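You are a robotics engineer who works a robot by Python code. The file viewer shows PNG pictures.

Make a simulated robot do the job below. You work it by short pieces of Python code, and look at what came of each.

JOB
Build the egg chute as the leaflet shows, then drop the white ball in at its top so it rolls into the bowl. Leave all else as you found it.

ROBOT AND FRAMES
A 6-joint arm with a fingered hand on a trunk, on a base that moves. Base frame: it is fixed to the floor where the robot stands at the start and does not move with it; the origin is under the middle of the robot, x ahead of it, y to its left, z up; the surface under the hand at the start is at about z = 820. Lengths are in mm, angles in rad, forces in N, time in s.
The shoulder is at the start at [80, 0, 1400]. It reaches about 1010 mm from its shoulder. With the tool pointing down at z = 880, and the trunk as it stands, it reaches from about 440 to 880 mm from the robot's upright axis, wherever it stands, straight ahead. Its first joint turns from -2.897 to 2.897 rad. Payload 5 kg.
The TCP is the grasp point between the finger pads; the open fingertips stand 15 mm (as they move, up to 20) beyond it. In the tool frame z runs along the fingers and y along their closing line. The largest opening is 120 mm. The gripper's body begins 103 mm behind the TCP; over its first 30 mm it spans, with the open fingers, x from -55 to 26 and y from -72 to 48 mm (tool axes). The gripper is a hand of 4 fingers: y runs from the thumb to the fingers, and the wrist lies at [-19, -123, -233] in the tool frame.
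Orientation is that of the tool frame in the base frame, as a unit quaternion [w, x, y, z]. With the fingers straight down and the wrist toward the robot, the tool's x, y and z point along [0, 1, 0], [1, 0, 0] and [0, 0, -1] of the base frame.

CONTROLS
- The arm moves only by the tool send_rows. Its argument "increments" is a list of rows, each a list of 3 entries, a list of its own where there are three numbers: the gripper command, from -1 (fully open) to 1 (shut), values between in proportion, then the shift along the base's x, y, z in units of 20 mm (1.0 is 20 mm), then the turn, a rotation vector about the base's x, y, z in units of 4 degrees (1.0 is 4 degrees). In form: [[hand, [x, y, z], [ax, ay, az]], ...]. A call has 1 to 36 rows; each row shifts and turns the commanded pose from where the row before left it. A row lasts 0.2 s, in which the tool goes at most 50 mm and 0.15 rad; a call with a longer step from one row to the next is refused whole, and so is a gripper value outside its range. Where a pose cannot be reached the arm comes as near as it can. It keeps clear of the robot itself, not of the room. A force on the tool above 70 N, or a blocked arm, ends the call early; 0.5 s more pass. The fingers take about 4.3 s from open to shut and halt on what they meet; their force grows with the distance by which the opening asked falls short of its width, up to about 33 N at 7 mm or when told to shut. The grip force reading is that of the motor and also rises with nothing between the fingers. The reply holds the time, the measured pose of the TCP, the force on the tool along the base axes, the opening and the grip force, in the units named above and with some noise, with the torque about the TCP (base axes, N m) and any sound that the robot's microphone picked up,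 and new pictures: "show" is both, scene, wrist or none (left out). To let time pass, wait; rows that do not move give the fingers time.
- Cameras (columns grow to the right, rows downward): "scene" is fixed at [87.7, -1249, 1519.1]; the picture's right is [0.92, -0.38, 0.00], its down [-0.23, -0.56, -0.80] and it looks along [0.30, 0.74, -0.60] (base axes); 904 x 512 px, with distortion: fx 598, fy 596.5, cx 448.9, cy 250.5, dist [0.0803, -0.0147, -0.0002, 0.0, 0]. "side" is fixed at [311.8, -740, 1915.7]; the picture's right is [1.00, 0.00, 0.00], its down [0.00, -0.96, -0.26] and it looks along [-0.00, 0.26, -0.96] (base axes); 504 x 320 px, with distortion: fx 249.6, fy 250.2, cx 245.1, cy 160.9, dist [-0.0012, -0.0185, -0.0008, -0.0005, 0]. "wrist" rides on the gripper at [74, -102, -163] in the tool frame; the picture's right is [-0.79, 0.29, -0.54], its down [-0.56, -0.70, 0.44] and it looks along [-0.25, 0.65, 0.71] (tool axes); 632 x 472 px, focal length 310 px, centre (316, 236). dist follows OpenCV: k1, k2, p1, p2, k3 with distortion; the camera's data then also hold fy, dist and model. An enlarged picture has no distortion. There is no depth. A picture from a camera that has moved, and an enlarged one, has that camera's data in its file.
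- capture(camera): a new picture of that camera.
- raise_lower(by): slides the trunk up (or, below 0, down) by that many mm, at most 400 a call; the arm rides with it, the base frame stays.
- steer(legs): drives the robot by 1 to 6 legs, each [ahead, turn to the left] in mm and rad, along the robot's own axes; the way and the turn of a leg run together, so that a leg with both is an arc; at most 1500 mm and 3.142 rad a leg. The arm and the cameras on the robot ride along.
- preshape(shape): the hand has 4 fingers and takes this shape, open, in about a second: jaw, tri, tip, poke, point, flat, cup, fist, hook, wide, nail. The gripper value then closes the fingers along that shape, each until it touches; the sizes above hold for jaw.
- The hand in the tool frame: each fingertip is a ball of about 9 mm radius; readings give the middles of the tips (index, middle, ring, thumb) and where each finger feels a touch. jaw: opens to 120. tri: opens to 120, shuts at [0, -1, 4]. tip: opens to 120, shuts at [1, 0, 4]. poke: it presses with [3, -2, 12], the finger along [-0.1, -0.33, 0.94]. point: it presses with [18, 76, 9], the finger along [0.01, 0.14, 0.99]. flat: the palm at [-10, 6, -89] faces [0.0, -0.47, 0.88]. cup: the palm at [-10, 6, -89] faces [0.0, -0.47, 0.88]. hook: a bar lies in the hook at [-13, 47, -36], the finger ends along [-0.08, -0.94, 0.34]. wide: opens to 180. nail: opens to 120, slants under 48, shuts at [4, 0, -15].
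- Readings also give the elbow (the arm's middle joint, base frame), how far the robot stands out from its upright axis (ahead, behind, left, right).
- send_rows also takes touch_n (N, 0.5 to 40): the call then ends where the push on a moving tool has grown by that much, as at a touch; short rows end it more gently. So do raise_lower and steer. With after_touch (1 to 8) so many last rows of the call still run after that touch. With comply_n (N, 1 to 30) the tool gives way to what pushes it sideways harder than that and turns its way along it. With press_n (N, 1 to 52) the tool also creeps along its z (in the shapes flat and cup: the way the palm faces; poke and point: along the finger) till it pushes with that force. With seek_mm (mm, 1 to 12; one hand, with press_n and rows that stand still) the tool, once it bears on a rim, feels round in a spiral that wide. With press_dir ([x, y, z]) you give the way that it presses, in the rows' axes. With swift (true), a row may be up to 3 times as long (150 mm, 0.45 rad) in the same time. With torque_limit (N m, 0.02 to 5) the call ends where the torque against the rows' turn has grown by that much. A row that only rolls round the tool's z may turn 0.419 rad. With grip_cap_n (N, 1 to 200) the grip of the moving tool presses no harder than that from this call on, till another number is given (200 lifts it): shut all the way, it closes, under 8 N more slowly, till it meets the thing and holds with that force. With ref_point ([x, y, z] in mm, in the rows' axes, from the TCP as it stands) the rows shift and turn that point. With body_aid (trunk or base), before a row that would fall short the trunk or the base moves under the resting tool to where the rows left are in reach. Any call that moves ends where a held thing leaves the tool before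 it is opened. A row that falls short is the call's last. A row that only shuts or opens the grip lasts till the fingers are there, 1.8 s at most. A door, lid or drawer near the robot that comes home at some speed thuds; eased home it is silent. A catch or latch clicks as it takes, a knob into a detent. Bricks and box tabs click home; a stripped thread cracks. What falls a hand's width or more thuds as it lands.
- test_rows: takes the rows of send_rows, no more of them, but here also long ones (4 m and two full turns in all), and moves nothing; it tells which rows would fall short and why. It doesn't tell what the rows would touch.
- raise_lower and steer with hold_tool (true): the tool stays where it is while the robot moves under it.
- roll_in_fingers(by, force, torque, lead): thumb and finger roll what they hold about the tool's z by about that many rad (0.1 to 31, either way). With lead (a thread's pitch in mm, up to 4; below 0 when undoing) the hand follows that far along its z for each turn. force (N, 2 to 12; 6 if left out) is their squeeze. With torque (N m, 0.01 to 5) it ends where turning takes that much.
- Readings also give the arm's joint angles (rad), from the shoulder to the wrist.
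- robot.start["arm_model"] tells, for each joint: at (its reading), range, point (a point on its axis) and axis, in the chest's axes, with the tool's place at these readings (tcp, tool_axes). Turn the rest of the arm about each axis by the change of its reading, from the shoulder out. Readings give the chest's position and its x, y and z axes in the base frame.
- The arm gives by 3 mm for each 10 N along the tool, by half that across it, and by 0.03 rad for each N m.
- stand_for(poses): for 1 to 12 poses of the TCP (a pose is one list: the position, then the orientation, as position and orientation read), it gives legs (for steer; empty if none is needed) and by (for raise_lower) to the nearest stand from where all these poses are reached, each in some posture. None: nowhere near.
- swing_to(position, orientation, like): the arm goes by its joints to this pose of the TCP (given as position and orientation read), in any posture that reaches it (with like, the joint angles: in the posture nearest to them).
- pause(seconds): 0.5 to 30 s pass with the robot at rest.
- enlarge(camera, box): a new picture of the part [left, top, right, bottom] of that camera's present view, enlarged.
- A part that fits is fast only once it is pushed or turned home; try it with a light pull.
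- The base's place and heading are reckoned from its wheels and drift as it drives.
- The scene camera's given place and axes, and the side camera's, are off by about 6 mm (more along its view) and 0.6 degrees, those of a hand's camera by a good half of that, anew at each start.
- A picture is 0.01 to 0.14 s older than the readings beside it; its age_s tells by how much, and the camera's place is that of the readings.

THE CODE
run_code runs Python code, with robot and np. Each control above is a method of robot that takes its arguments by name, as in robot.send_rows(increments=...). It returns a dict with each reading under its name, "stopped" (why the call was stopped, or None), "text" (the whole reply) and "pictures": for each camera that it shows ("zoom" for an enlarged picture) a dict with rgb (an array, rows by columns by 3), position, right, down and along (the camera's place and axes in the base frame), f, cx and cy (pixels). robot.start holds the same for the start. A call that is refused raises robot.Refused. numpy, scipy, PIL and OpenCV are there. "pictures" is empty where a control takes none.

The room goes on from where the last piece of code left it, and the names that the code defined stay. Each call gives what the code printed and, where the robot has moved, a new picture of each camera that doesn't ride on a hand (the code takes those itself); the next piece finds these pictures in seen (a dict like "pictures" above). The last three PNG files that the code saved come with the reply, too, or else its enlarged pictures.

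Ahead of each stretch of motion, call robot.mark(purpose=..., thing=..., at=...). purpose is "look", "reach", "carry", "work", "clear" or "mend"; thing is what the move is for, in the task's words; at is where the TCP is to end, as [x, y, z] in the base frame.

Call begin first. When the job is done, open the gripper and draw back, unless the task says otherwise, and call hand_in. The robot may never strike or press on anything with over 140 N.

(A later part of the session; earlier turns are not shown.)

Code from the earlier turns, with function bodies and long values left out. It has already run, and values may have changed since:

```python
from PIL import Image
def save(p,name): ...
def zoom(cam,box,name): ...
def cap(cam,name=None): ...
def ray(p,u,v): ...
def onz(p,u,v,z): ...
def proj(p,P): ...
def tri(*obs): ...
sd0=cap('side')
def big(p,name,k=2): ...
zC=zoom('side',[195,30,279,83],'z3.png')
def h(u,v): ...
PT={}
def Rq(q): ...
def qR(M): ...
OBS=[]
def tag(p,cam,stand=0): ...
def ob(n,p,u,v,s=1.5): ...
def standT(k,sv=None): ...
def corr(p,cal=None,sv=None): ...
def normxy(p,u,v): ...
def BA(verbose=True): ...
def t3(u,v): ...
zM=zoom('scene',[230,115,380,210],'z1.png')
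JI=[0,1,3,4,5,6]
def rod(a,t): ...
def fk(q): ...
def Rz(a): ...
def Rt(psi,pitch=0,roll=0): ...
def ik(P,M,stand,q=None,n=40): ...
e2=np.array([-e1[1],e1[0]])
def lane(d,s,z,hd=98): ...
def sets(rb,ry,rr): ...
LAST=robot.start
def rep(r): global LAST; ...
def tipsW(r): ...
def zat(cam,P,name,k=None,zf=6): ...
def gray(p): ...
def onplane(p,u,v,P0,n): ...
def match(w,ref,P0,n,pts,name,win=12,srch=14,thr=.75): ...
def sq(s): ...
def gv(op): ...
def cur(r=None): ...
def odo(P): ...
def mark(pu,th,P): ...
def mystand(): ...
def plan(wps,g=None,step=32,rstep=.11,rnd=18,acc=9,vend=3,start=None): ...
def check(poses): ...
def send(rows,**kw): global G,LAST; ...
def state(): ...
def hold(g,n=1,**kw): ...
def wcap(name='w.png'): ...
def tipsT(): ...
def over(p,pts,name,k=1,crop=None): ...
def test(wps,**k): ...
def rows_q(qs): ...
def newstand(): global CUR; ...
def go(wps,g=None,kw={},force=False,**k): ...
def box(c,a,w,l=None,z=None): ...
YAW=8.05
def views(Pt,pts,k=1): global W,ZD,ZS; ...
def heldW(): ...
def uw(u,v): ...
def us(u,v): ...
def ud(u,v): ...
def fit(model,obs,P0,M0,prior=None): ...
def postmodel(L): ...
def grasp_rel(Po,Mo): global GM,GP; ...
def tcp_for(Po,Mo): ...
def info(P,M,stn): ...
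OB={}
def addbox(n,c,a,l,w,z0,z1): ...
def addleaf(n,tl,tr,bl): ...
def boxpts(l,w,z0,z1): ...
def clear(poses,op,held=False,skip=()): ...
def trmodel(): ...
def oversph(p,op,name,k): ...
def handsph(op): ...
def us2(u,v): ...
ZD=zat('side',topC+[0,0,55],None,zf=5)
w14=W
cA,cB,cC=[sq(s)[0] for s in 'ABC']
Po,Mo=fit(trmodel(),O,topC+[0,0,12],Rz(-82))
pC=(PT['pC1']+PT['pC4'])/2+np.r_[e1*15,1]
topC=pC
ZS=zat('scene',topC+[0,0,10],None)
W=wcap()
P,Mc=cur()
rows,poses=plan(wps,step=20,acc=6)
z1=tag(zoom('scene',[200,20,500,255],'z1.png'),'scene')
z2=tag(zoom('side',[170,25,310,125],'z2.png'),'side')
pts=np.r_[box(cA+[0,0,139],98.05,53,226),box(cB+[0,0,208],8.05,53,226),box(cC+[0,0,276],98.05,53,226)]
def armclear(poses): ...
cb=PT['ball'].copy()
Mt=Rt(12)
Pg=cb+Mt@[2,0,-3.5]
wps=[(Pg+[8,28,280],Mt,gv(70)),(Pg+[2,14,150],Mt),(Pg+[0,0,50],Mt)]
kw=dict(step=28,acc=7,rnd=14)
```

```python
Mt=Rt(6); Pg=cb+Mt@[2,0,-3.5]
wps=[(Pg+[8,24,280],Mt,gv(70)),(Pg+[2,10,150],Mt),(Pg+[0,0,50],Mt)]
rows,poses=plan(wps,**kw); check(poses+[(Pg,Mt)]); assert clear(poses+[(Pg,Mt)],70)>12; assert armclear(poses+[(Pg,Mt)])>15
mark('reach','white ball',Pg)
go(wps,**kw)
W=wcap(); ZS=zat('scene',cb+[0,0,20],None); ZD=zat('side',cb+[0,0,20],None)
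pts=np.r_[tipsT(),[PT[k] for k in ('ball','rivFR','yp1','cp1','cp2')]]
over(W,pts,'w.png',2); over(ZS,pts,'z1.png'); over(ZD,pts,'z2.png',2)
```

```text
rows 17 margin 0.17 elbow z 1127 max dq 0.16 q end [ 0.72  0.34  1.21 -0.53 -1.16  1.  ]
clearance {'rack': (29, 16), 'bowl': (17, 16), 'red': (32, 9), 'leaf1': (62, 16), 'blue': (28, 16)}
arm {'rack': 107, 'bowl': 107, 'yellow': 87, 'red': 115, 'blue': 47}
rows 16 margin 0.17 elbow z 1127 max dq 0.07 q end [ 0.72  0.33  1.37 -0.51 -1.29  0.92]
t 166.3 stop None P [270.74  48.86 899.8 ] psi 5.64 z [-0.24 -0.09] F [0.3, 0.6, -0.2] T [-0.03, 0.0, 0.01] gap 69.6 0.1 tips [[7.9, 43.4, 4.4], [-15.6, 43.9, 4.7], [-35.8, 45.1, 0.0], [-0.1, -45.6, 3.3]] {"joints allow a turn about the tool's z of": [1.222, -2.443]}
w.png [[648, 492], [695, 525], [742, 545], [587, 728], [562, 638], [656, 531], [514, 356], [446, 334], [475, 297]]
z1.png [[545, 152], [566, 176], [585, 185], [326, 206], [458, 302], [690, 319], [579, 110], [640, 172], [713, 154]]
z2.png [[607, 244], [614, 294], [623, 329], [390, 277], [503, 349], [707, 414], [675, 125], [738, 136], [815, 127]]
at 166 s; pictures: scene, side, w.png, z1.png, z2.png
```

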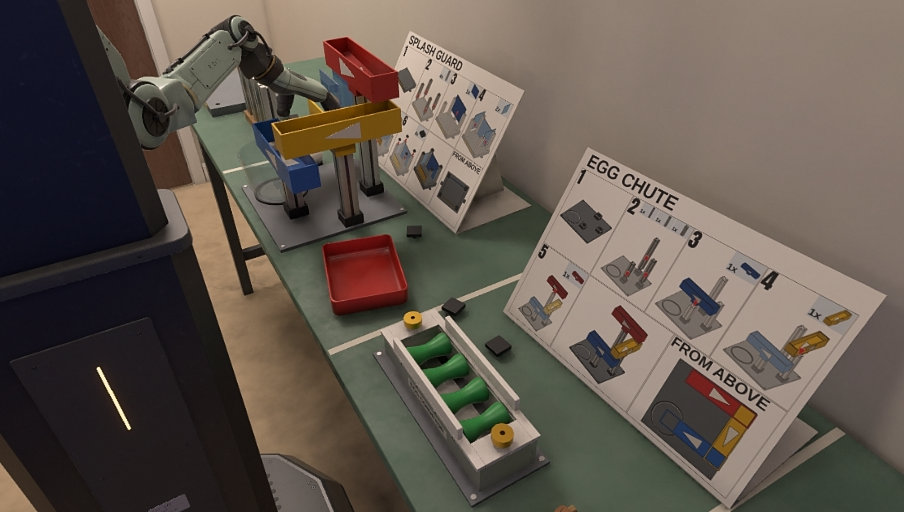

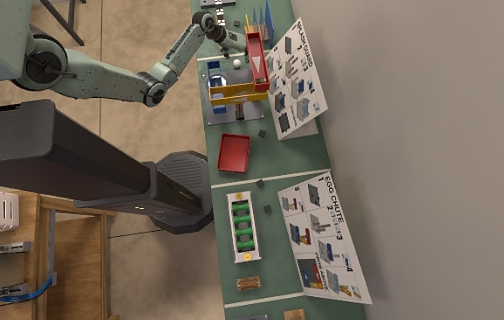

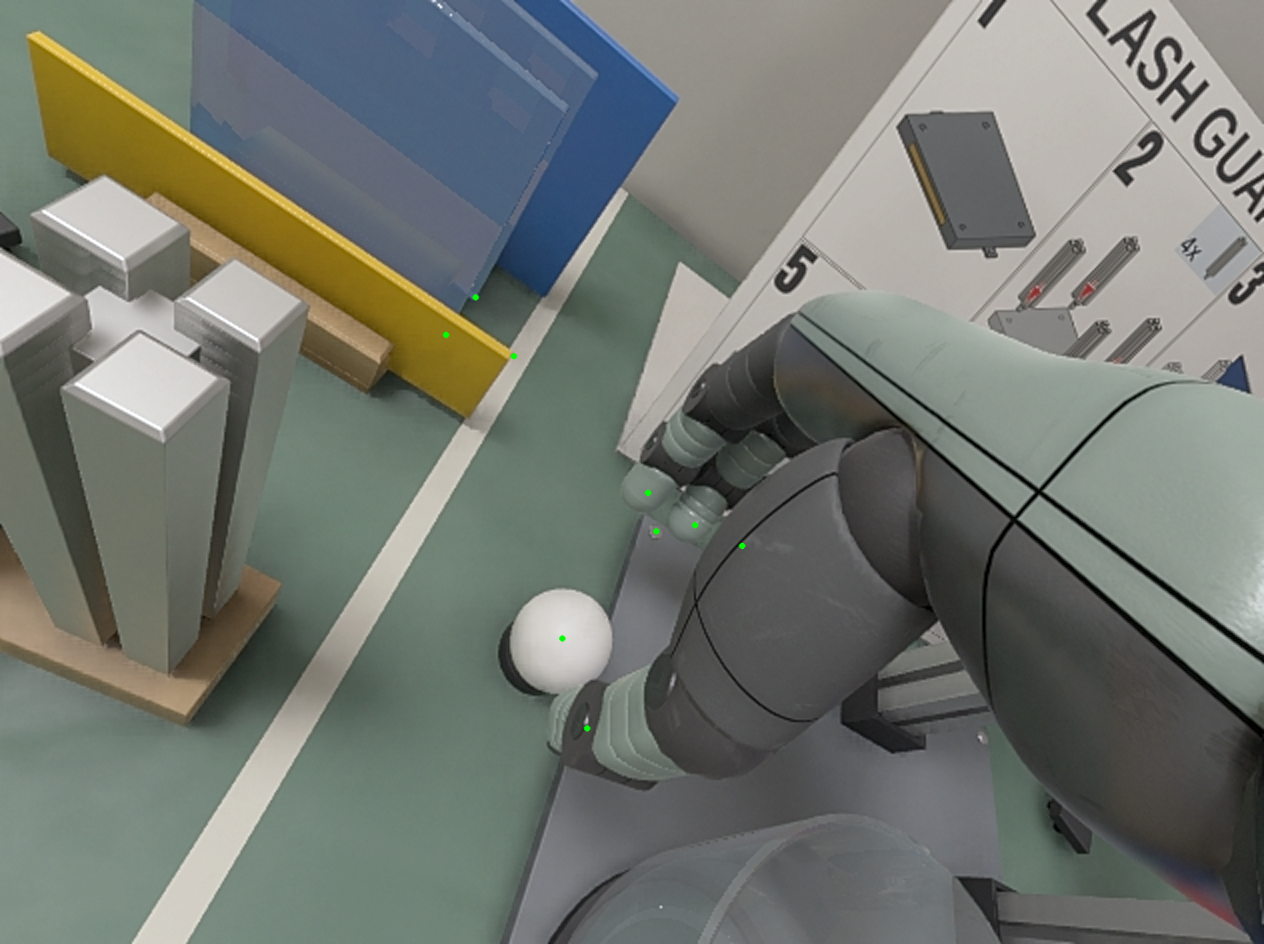

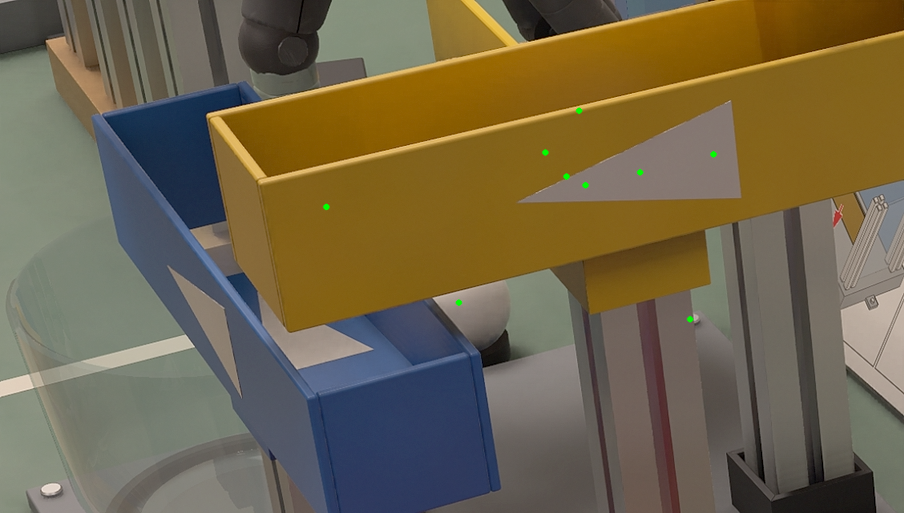

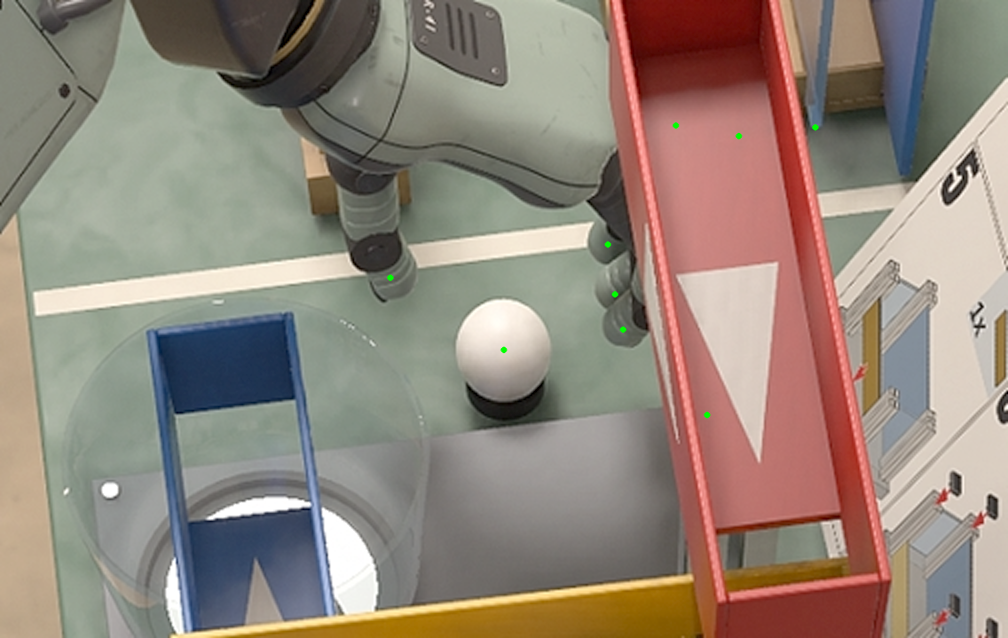

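```python
bw=onz(corr(W),*h(561,642),cb[2]); print(bw,cb)
Pg=bw+Mt@[2.2,0,-3]
mark('reach','white ball',Pg)
r=go([(Pg,Mt)],g=gv(56),step=11,acc=5)
r=hold(1.0,1,grip_cap_n=10)
P,Mc=cur(); BT=Mc.T@(bw-P); print(BT)
views(cb,np.r_[tipsT(),[bw]])
```

```text
[267.79  48.05 844.97] [269.37  48.53 844.97]
rows 7 margin 0.72 elbow z 1128 max dq 0.03 q end [ 0.71  0.34  1.2  -0.53 -1.16  1.01]
t 168.1 stop None P [267.24  48.65 847.6 ] psi 6.12 z [0.06 0.41] F [0.6, -1.0, 0.2] T [0.01, 0.0, 0.0] gap 55.3 0.1 tips [[6.7, 37.0, 4.4], [-15.3, 36.8, 5.2], [-36.4, 38.4, 0.2], [0.4, -38.4, 2.6]] {"joints allow a turn about the tool's z of": [0.873, -2.094]}
t 169.6 stop None P [267.34  48.55 847.6 ] psi 6.12 z [0.06 0.41] F [0.0, 0.0, -0.3] T [0.0, -0.02, 0.01] gap 32.5 7.4 tips [[7.9, 22.3, 5.4], [-13.8, 24.0, 4.7], [-35.9, 17.9, 0.0], [-0.2, -27.6, 2.4]] {'mean force': [0.28, 0.17, 0.31], 'touch': [[4.6, 16.8, 4.3], [-10.7, 18.5, 4.1], None, [-0.6, -20.8, 2.3]], "joints allow a turn about the tool's z of": [0.873, -2.094]}
[-0.56  0.39  2.62]
w.png [[702, 178], [800, 232], [900, 313], [659, 450], [713, 299]]
z1.png [[588, 369], [631, 410], [636, 445], [353, 432], [492, 400]]
z2.png [[569, 374], [583, 440], [569, 501], [392, 410], [493, 402]]
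at 170 s; pictures: scene, side, w.png, z1.png, z2.png
```

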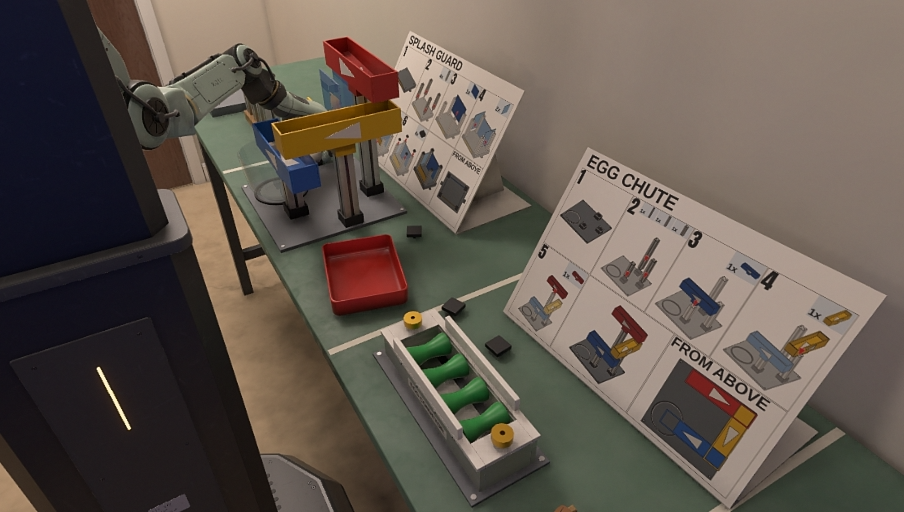

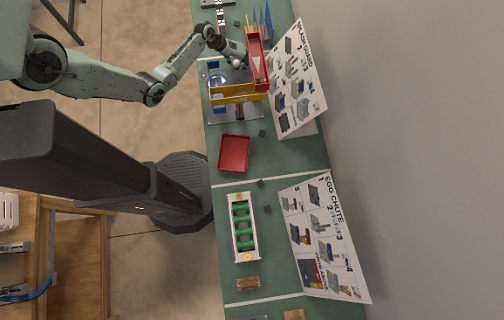

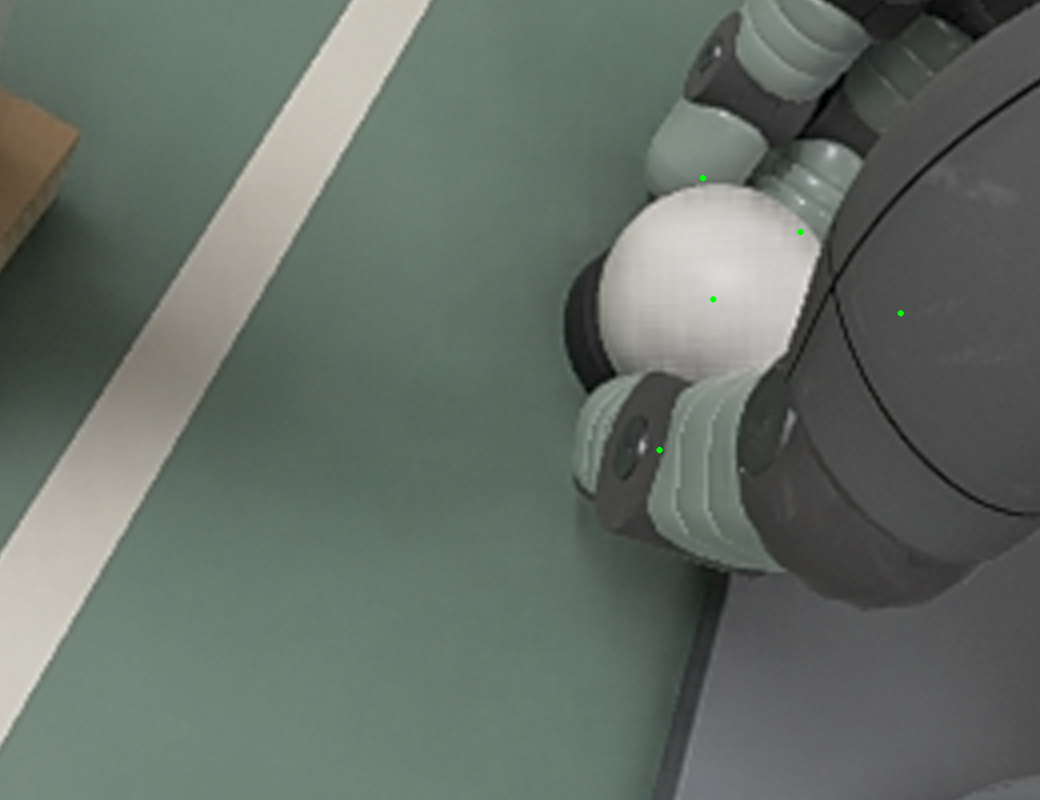

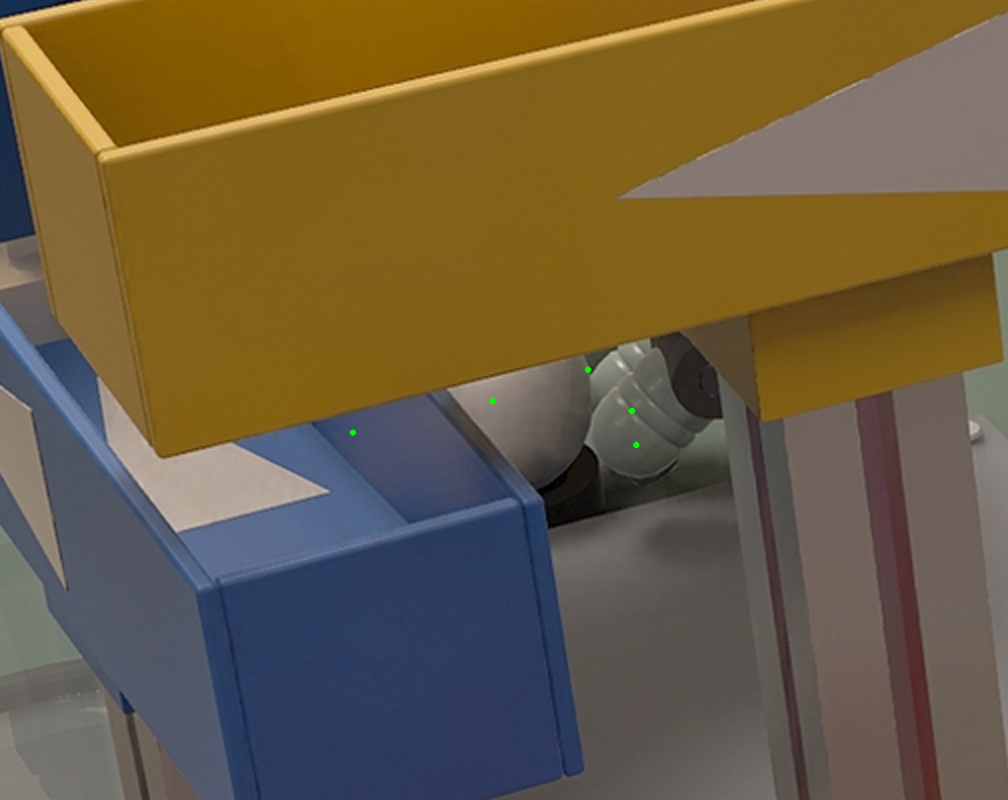

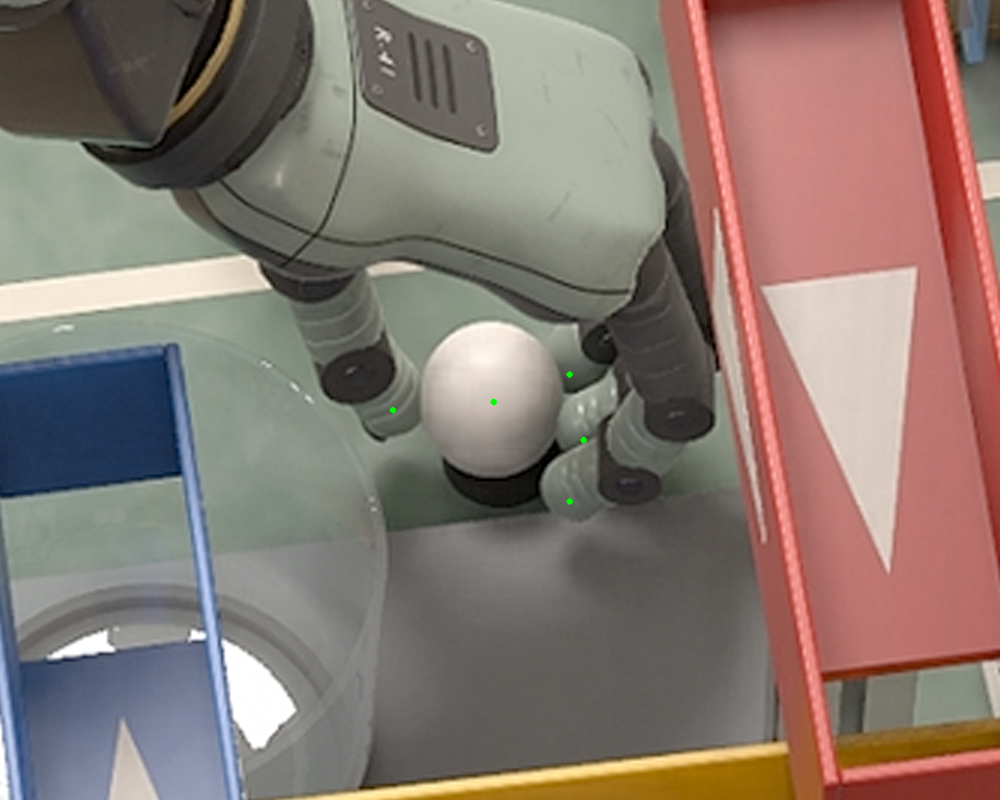

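```python
BT=np.array([-1,-.7,2.]); Md=Rt(YAW); bd=cC+np.r_[e2*82,276+17]; Pd=bd-Md@BT
wps=[(P+[0,4,150],Mc),(P+[14,4,300],Mc),(Pd+[-22,32,22],Md),(Pd+[0,0,11],Md)]
kw=dict(step=26,acc=6,rnd=16)
rows,poses=plan(wps,**kw); check(poses); assert clear(poses,36)>10
mark('carry','white ball',Pd)
go(wps,**kw)
P,Mc=cur()
views(bd,np.r_[tipsT(),[P+Mc@BT],box(cC+[0,0,276],98.05,53,226)])
```

```text
rows 21 margin 0.14 elbow z 1126 max dq 0.07 q end [ 0.97  0.5   1.92 -0.36 -1.84  0.4 ]
clearance {'rack': (34, 0), 'bowl': (15, 0), 'red': (16, 20), 'blue': (25, 0)}
rows 21 margin 0.14 elbow z 1126 max dq 0.07 q end [ 0.97  0.5   1.92 -0.36 -1.84  0.4 ]
t 174.3 stop None P [ 345.39  -46.87 1155.2 ] psi 8.07 z [ 0.09 -0.07] F [0.1, 0.1, -0.8] T [0.01, -0.02, 0.01] gap 29.8 10.1 tips [[7.9, 22.3, 5.4], [-15.1, 23.8, 5.6], [-36.1, 17.6, 0.1], [1.0, -28.1, 3.6]] {'touch': [[4.8, 17.0, 3.8], [-11.0, 17.4, 5.0], None, [-1.0, -21.4, 2.6]], "joints allow a turn about the tool's z of": [0.524, -1.745]}
w.png [[695, 170], [796, 230], [894, 307], [640, 442], [708, 297], [1343, 920], [426, 392], [547, 146], [1333, 659]]
z1.png [[606, 206], [669, 242], [682, 248], [331, 256], [493, 222], [854, 799], [292, 368], [589, 315], [1184, 730]]
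z2.png [[611, 320], [636, 412], [623, 481], [374, 370], [508, 356], [517, 1288], [356, 352], [603, 323], [779, 1255]]
at 174 s; pictures: scene, side, w.png, z1.png, z2.png
```

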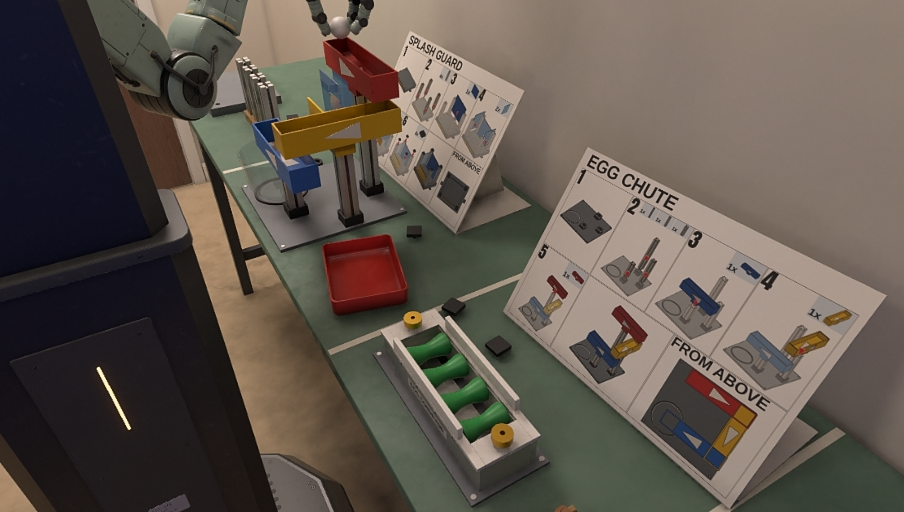

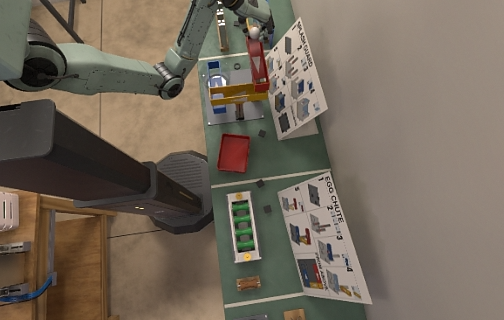

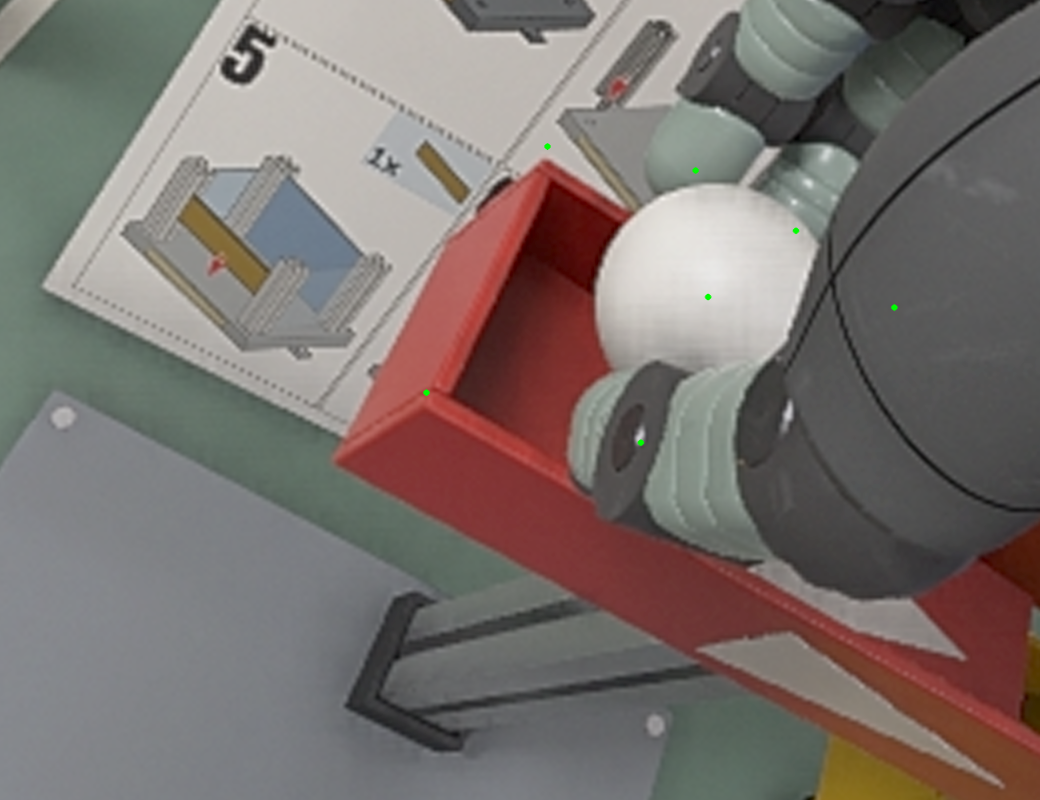

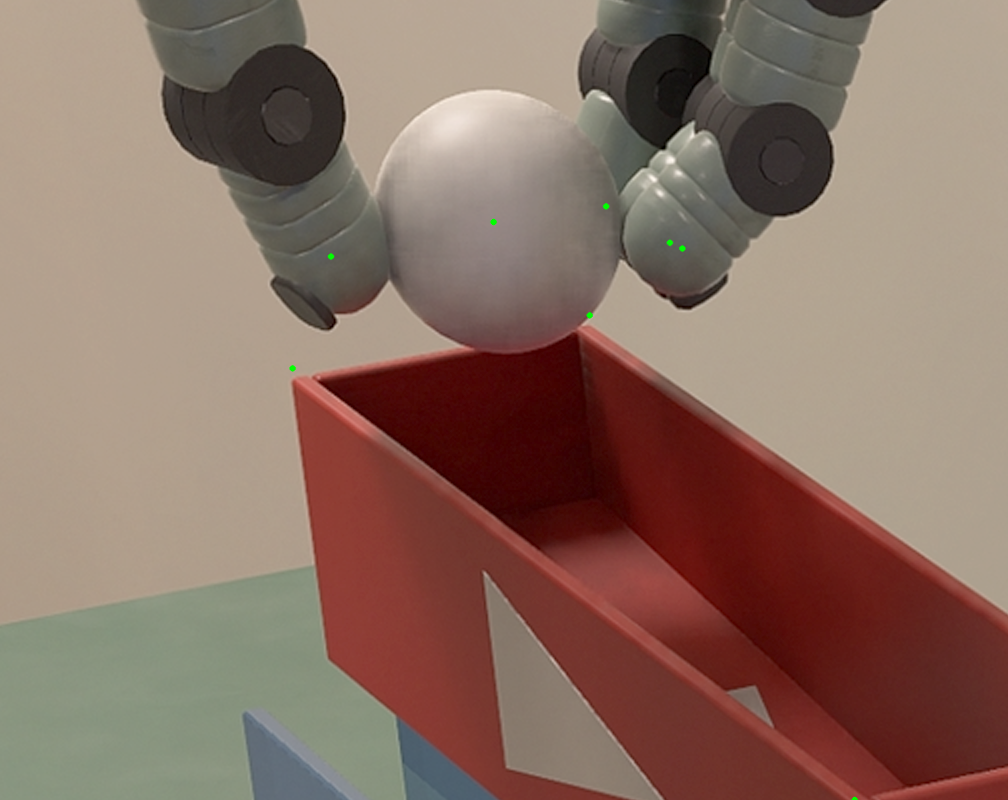

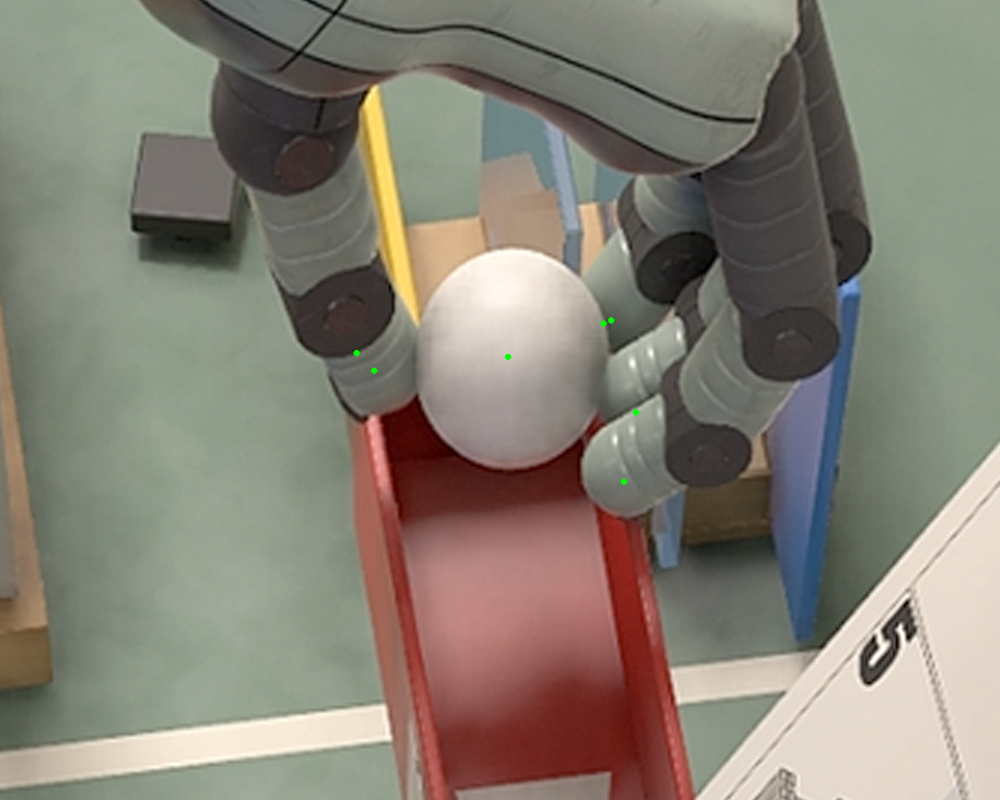

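```python
mark('carry','white ball',P+[-1,-2,-10.5])
go([(P+[-1,-2,-10.5],Mc)],step=5,acc=4)
Pe=np.array([265,20,1190.]); Me=Rt(8,-12,0)
mark('clear','white ball',Pe)
r=hold(gv(62),1)
P,Mc=cur()
wps=[(P+[-6,6,26],Rt(8,-3,0)),(Pe,Me)]
rows,poses=plan(wps,g=-1,step=16,acc=5,rnd=8); check(poses); clear(poses,90)
go(wps,g=-1,step=16,acc=5,rnd=8)
z1=tag(zoom('scene',[200,20,500,255],'z1.png'),'scene'); z2=tag(zoom('side',[170,25,310,125],'z2.png'),'side'); big(z2,'z2.png'); W=wcap()
```

```text
rows 3 margin 0.18 elbow z 1156 max dq 0.01 q end [ 0.96  0.48  1.91 -0.36 -1.82  0.41]
t 175.4 stop None P [ 343.39  -49.17 1144.5 ] psi 8.07 z [0.16 0.01] F [-0.1, -0.8, -1.0] T [0.0, -0.05, -0.02] gap 29.8 9.7 tips [[7.9, 22.3, 5.4], [-15.1, 23.8, 5.6], [-36.1, 17.6, 0.1], [1.0, -28.1, 3.6]] {'touch': [[4.6, 16.8, 4.2], [-10.3, 17.4, 4.5], None, [-0.6, -20.9, 1.8]], "joints allow a turn about the tool's z of": [0.524, -1.745]}
t 177.0 stop None P [ 343.59  -49.17 1144.4 ] psi 8.07 z [0.16 0.01] F [0.4, 0.6, -0.6] T [-0.02, 0.02, -0.01] gap 59.1 0.1 tips [[8.0, 40.3, 5.0], [-14.1, 39.8, 5.0], [-36.7, 40.9, 0.0], [0.0, -41.9, 4.1]] {'mean force': [0.0, -0.03, -0.27], "joints allow a turn about the tool's z of": [0.524, -1.745]}
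rows 11 margin 0.18 elbow z 1149 max dq 0.04 q end [ 0.67  0.45  2.03 -0.65 -1.79  0.52]
clearance {'red': (21, 0)}
rows 11 margin 0.18 elbow z 1149 max dq 0.04 q end [ 0.67  0.45  2.03 -0.65 -1.79  0.52]
t 180.1 stop None P [ 267.34   19.85 1190.3 ] psi 8.13 z [11.76  1.58] F [-1.2, -1.1, 0.1] T [0.0, 0.02, -0.03] gap 117.9 0.2 tips [[8.1, 68.4, 4.4], [-13.8, 68.6, 5.4], [-35.5, 69.1, 0.7], [-0.8, -70.5, 1.9]] {"joints allow a turn about the tool's z of": [0.524, -1.745], 'heard': 'thud'}
at 181 s; pictures: scene, side, z1.png, z2.png, w.png
```

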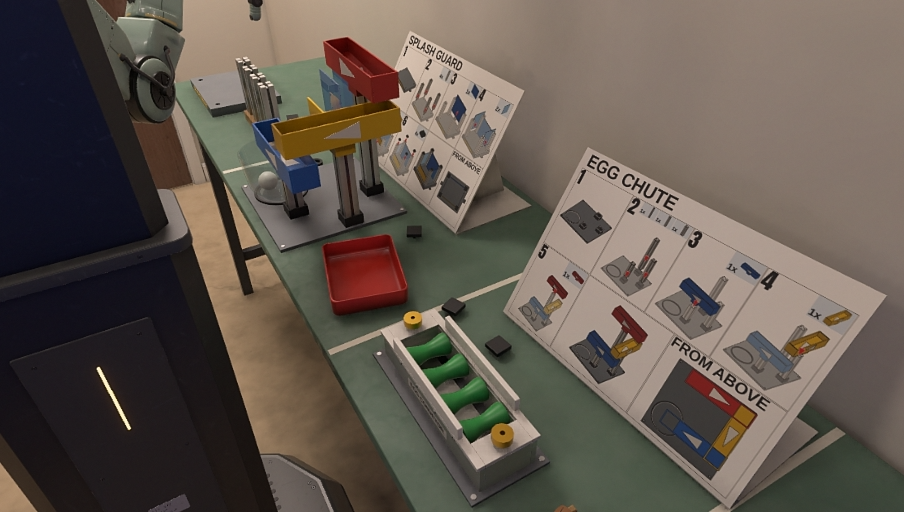

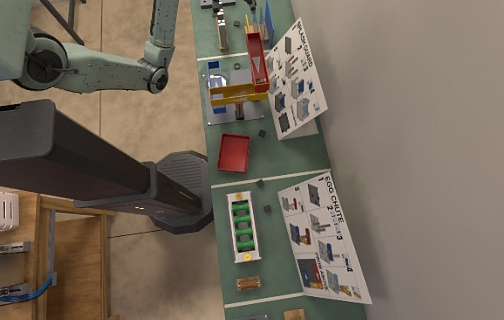

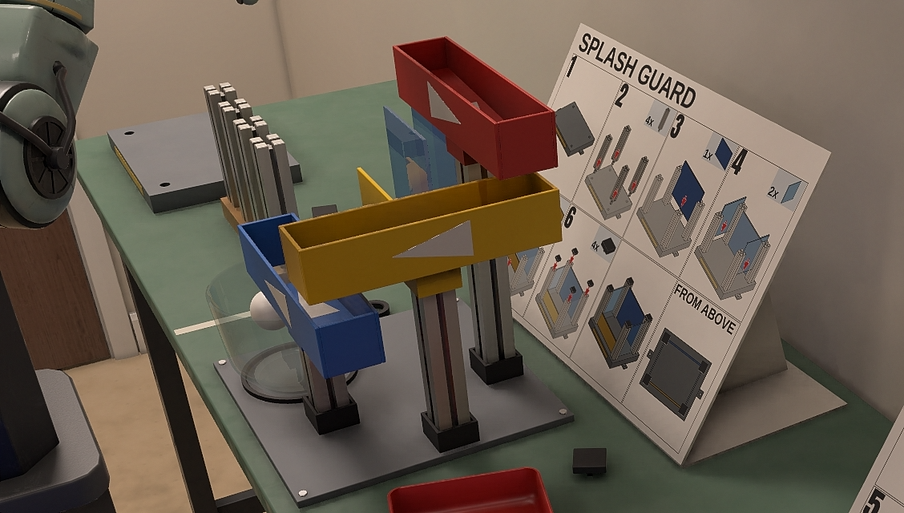

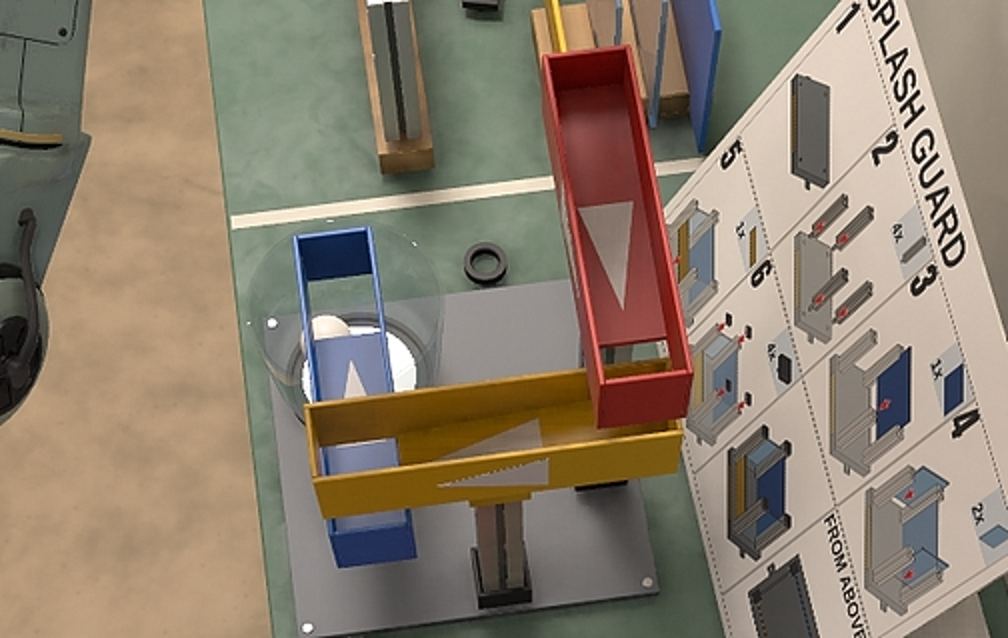

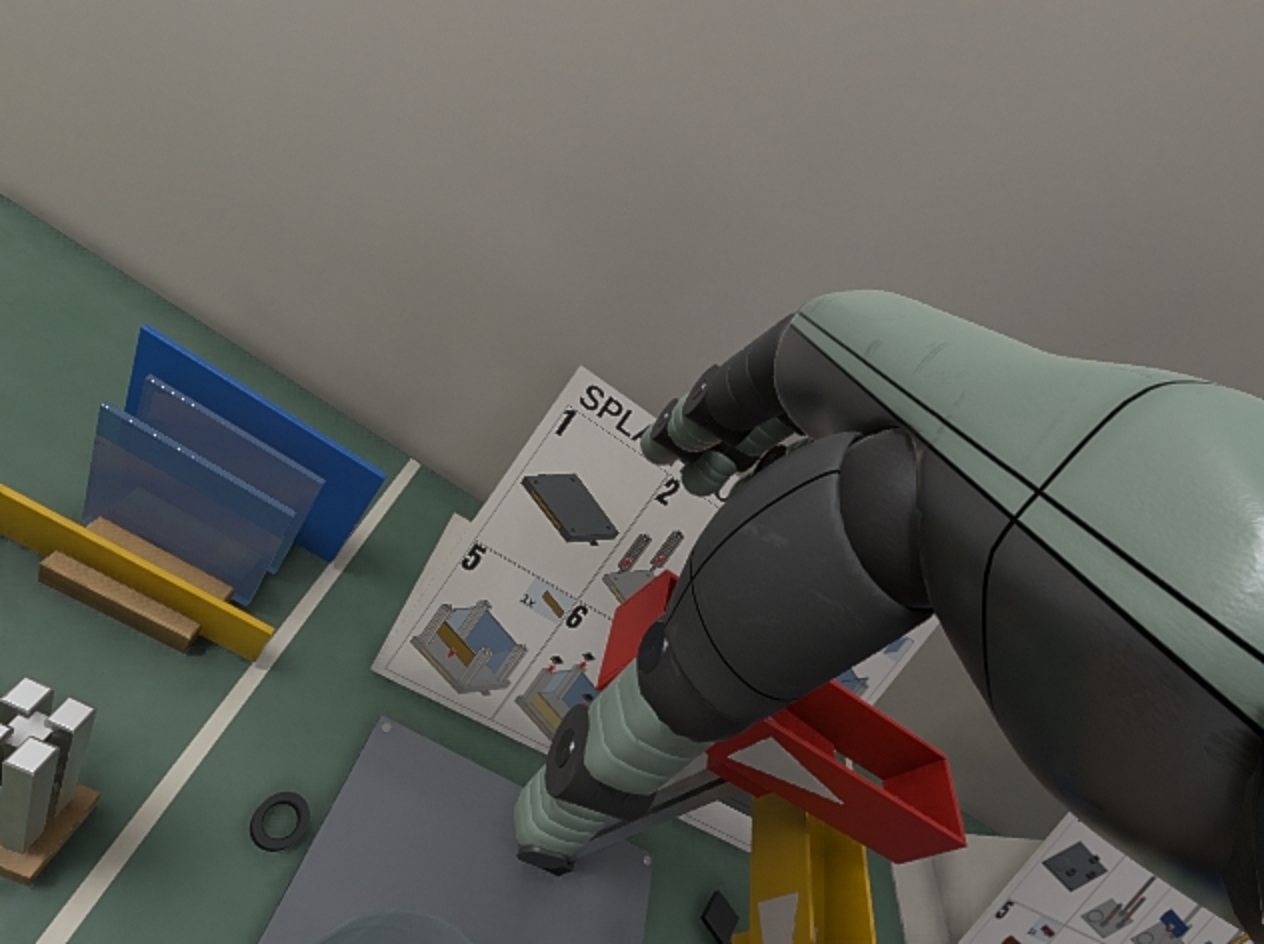

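```python
r=robot.pause(seconds=2); print(r.get('heard'),r['finger_gap'])
z1=tag(zoom('scene',[200,20,500,255],'z1.png'),'scene'); z2=zat('scene',[176,-60,860],'z2.png')
over(z1,np.r_[box(cA+[0,0,139],98.05,53,226),box(cB+[0,0,208],8.05,53,226),box(cC+[0,0,276],98.05,53,226)],'z1.png',2,[250,0,1500,1024])
sdN=cap('side'); Image.fromarray(np.hstack([sd0['rgb'][:,180:390],sdN['rgb'][:,180:390]])).resize((1260,960),Image.LANCZOS).save('cmp.png')
```

```text
None 117.9
z1.png [[382, 657], [226, 449], [338, 424], [507, 624], [306, 448], [815, 333], [869, 375], [347, 499], [739, 244], [534, 88], [642, 68], [858, 219]]
at 183 s; pictures: scene, side, z2.png, z1.png, cmp.png
```

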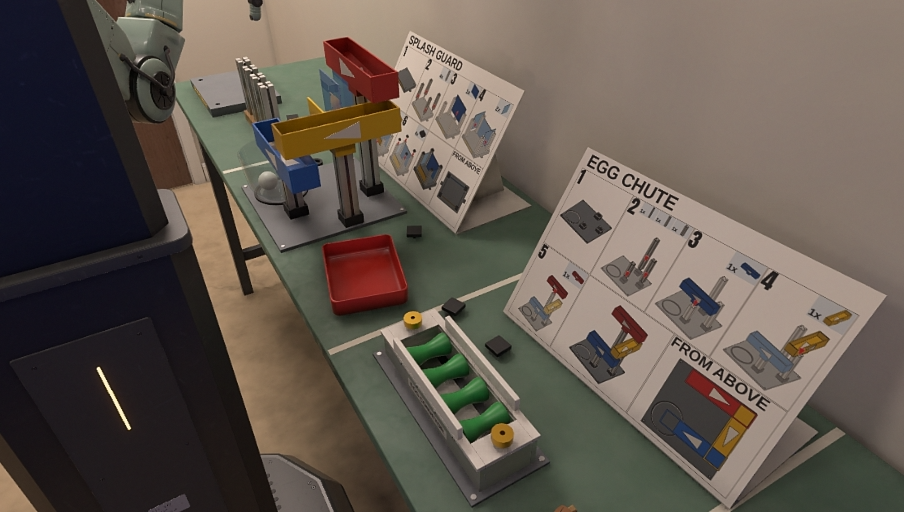

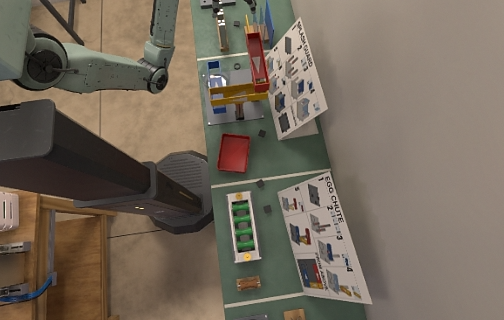

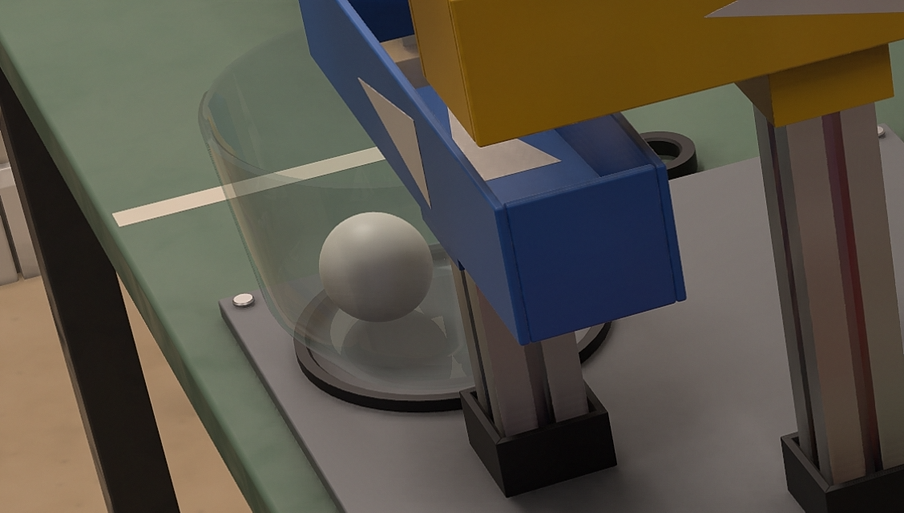

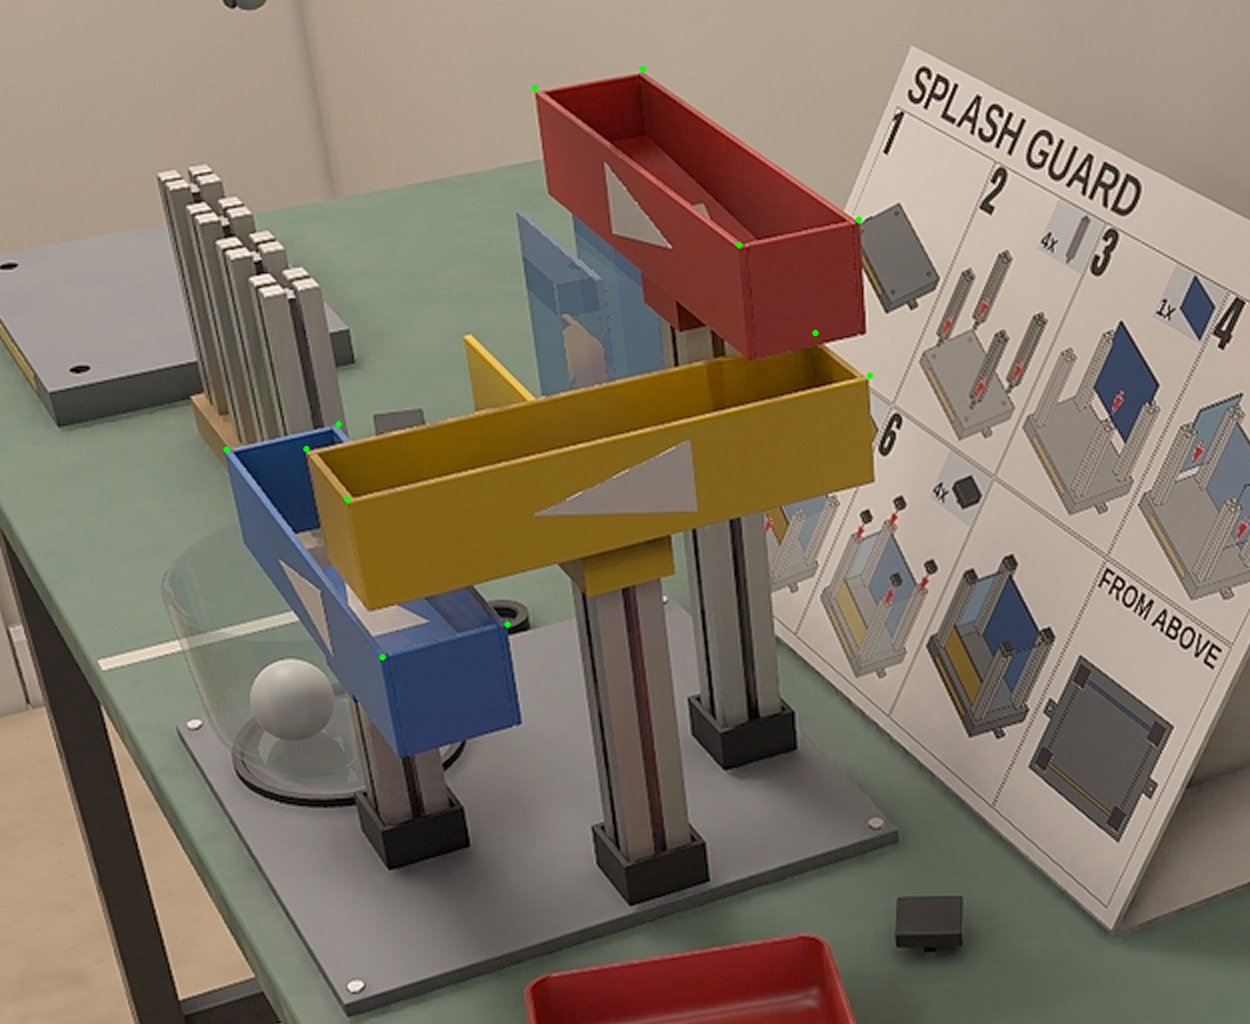

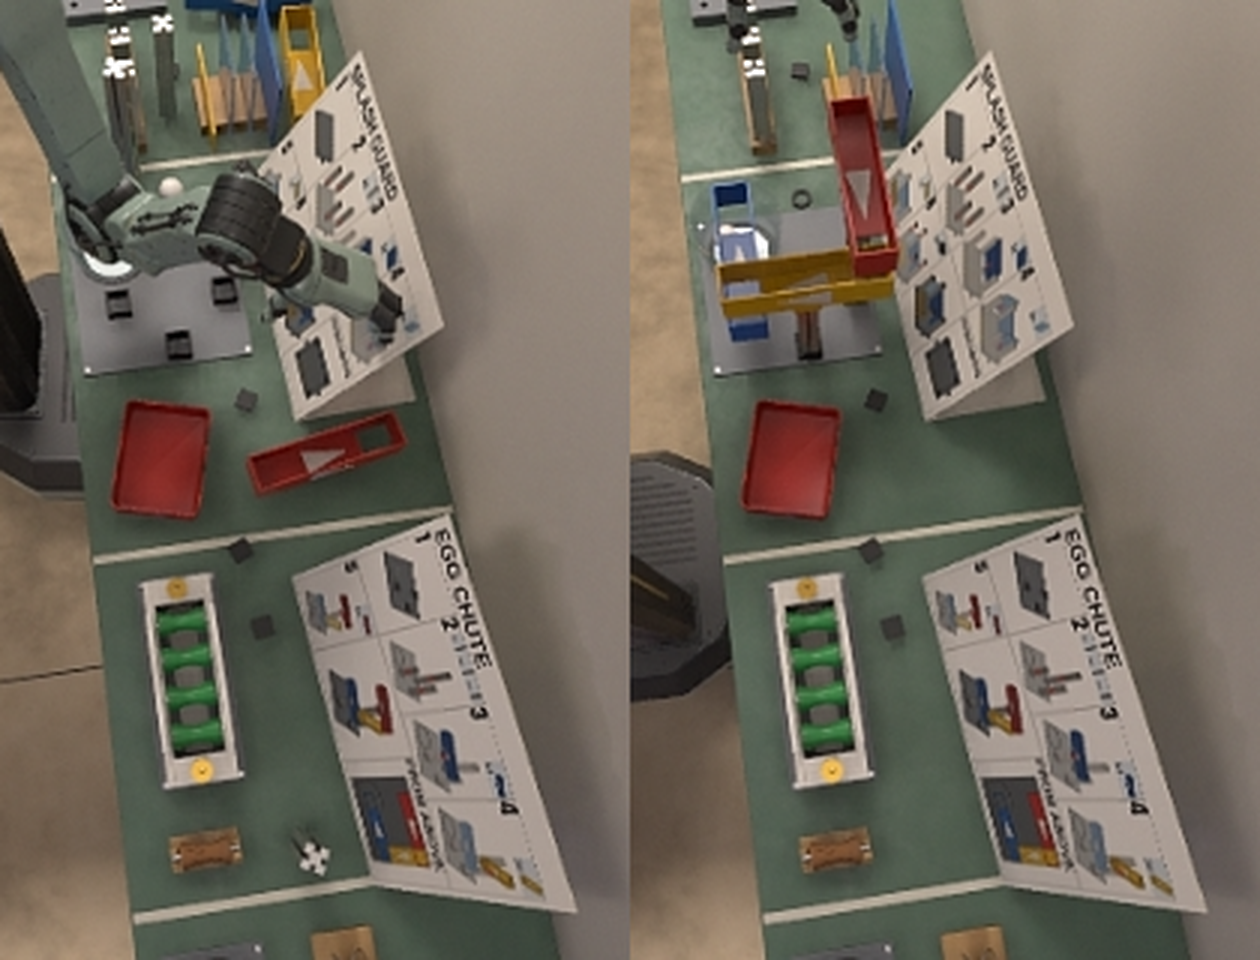

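Request:
hand_in()

```text
Handed in.
```

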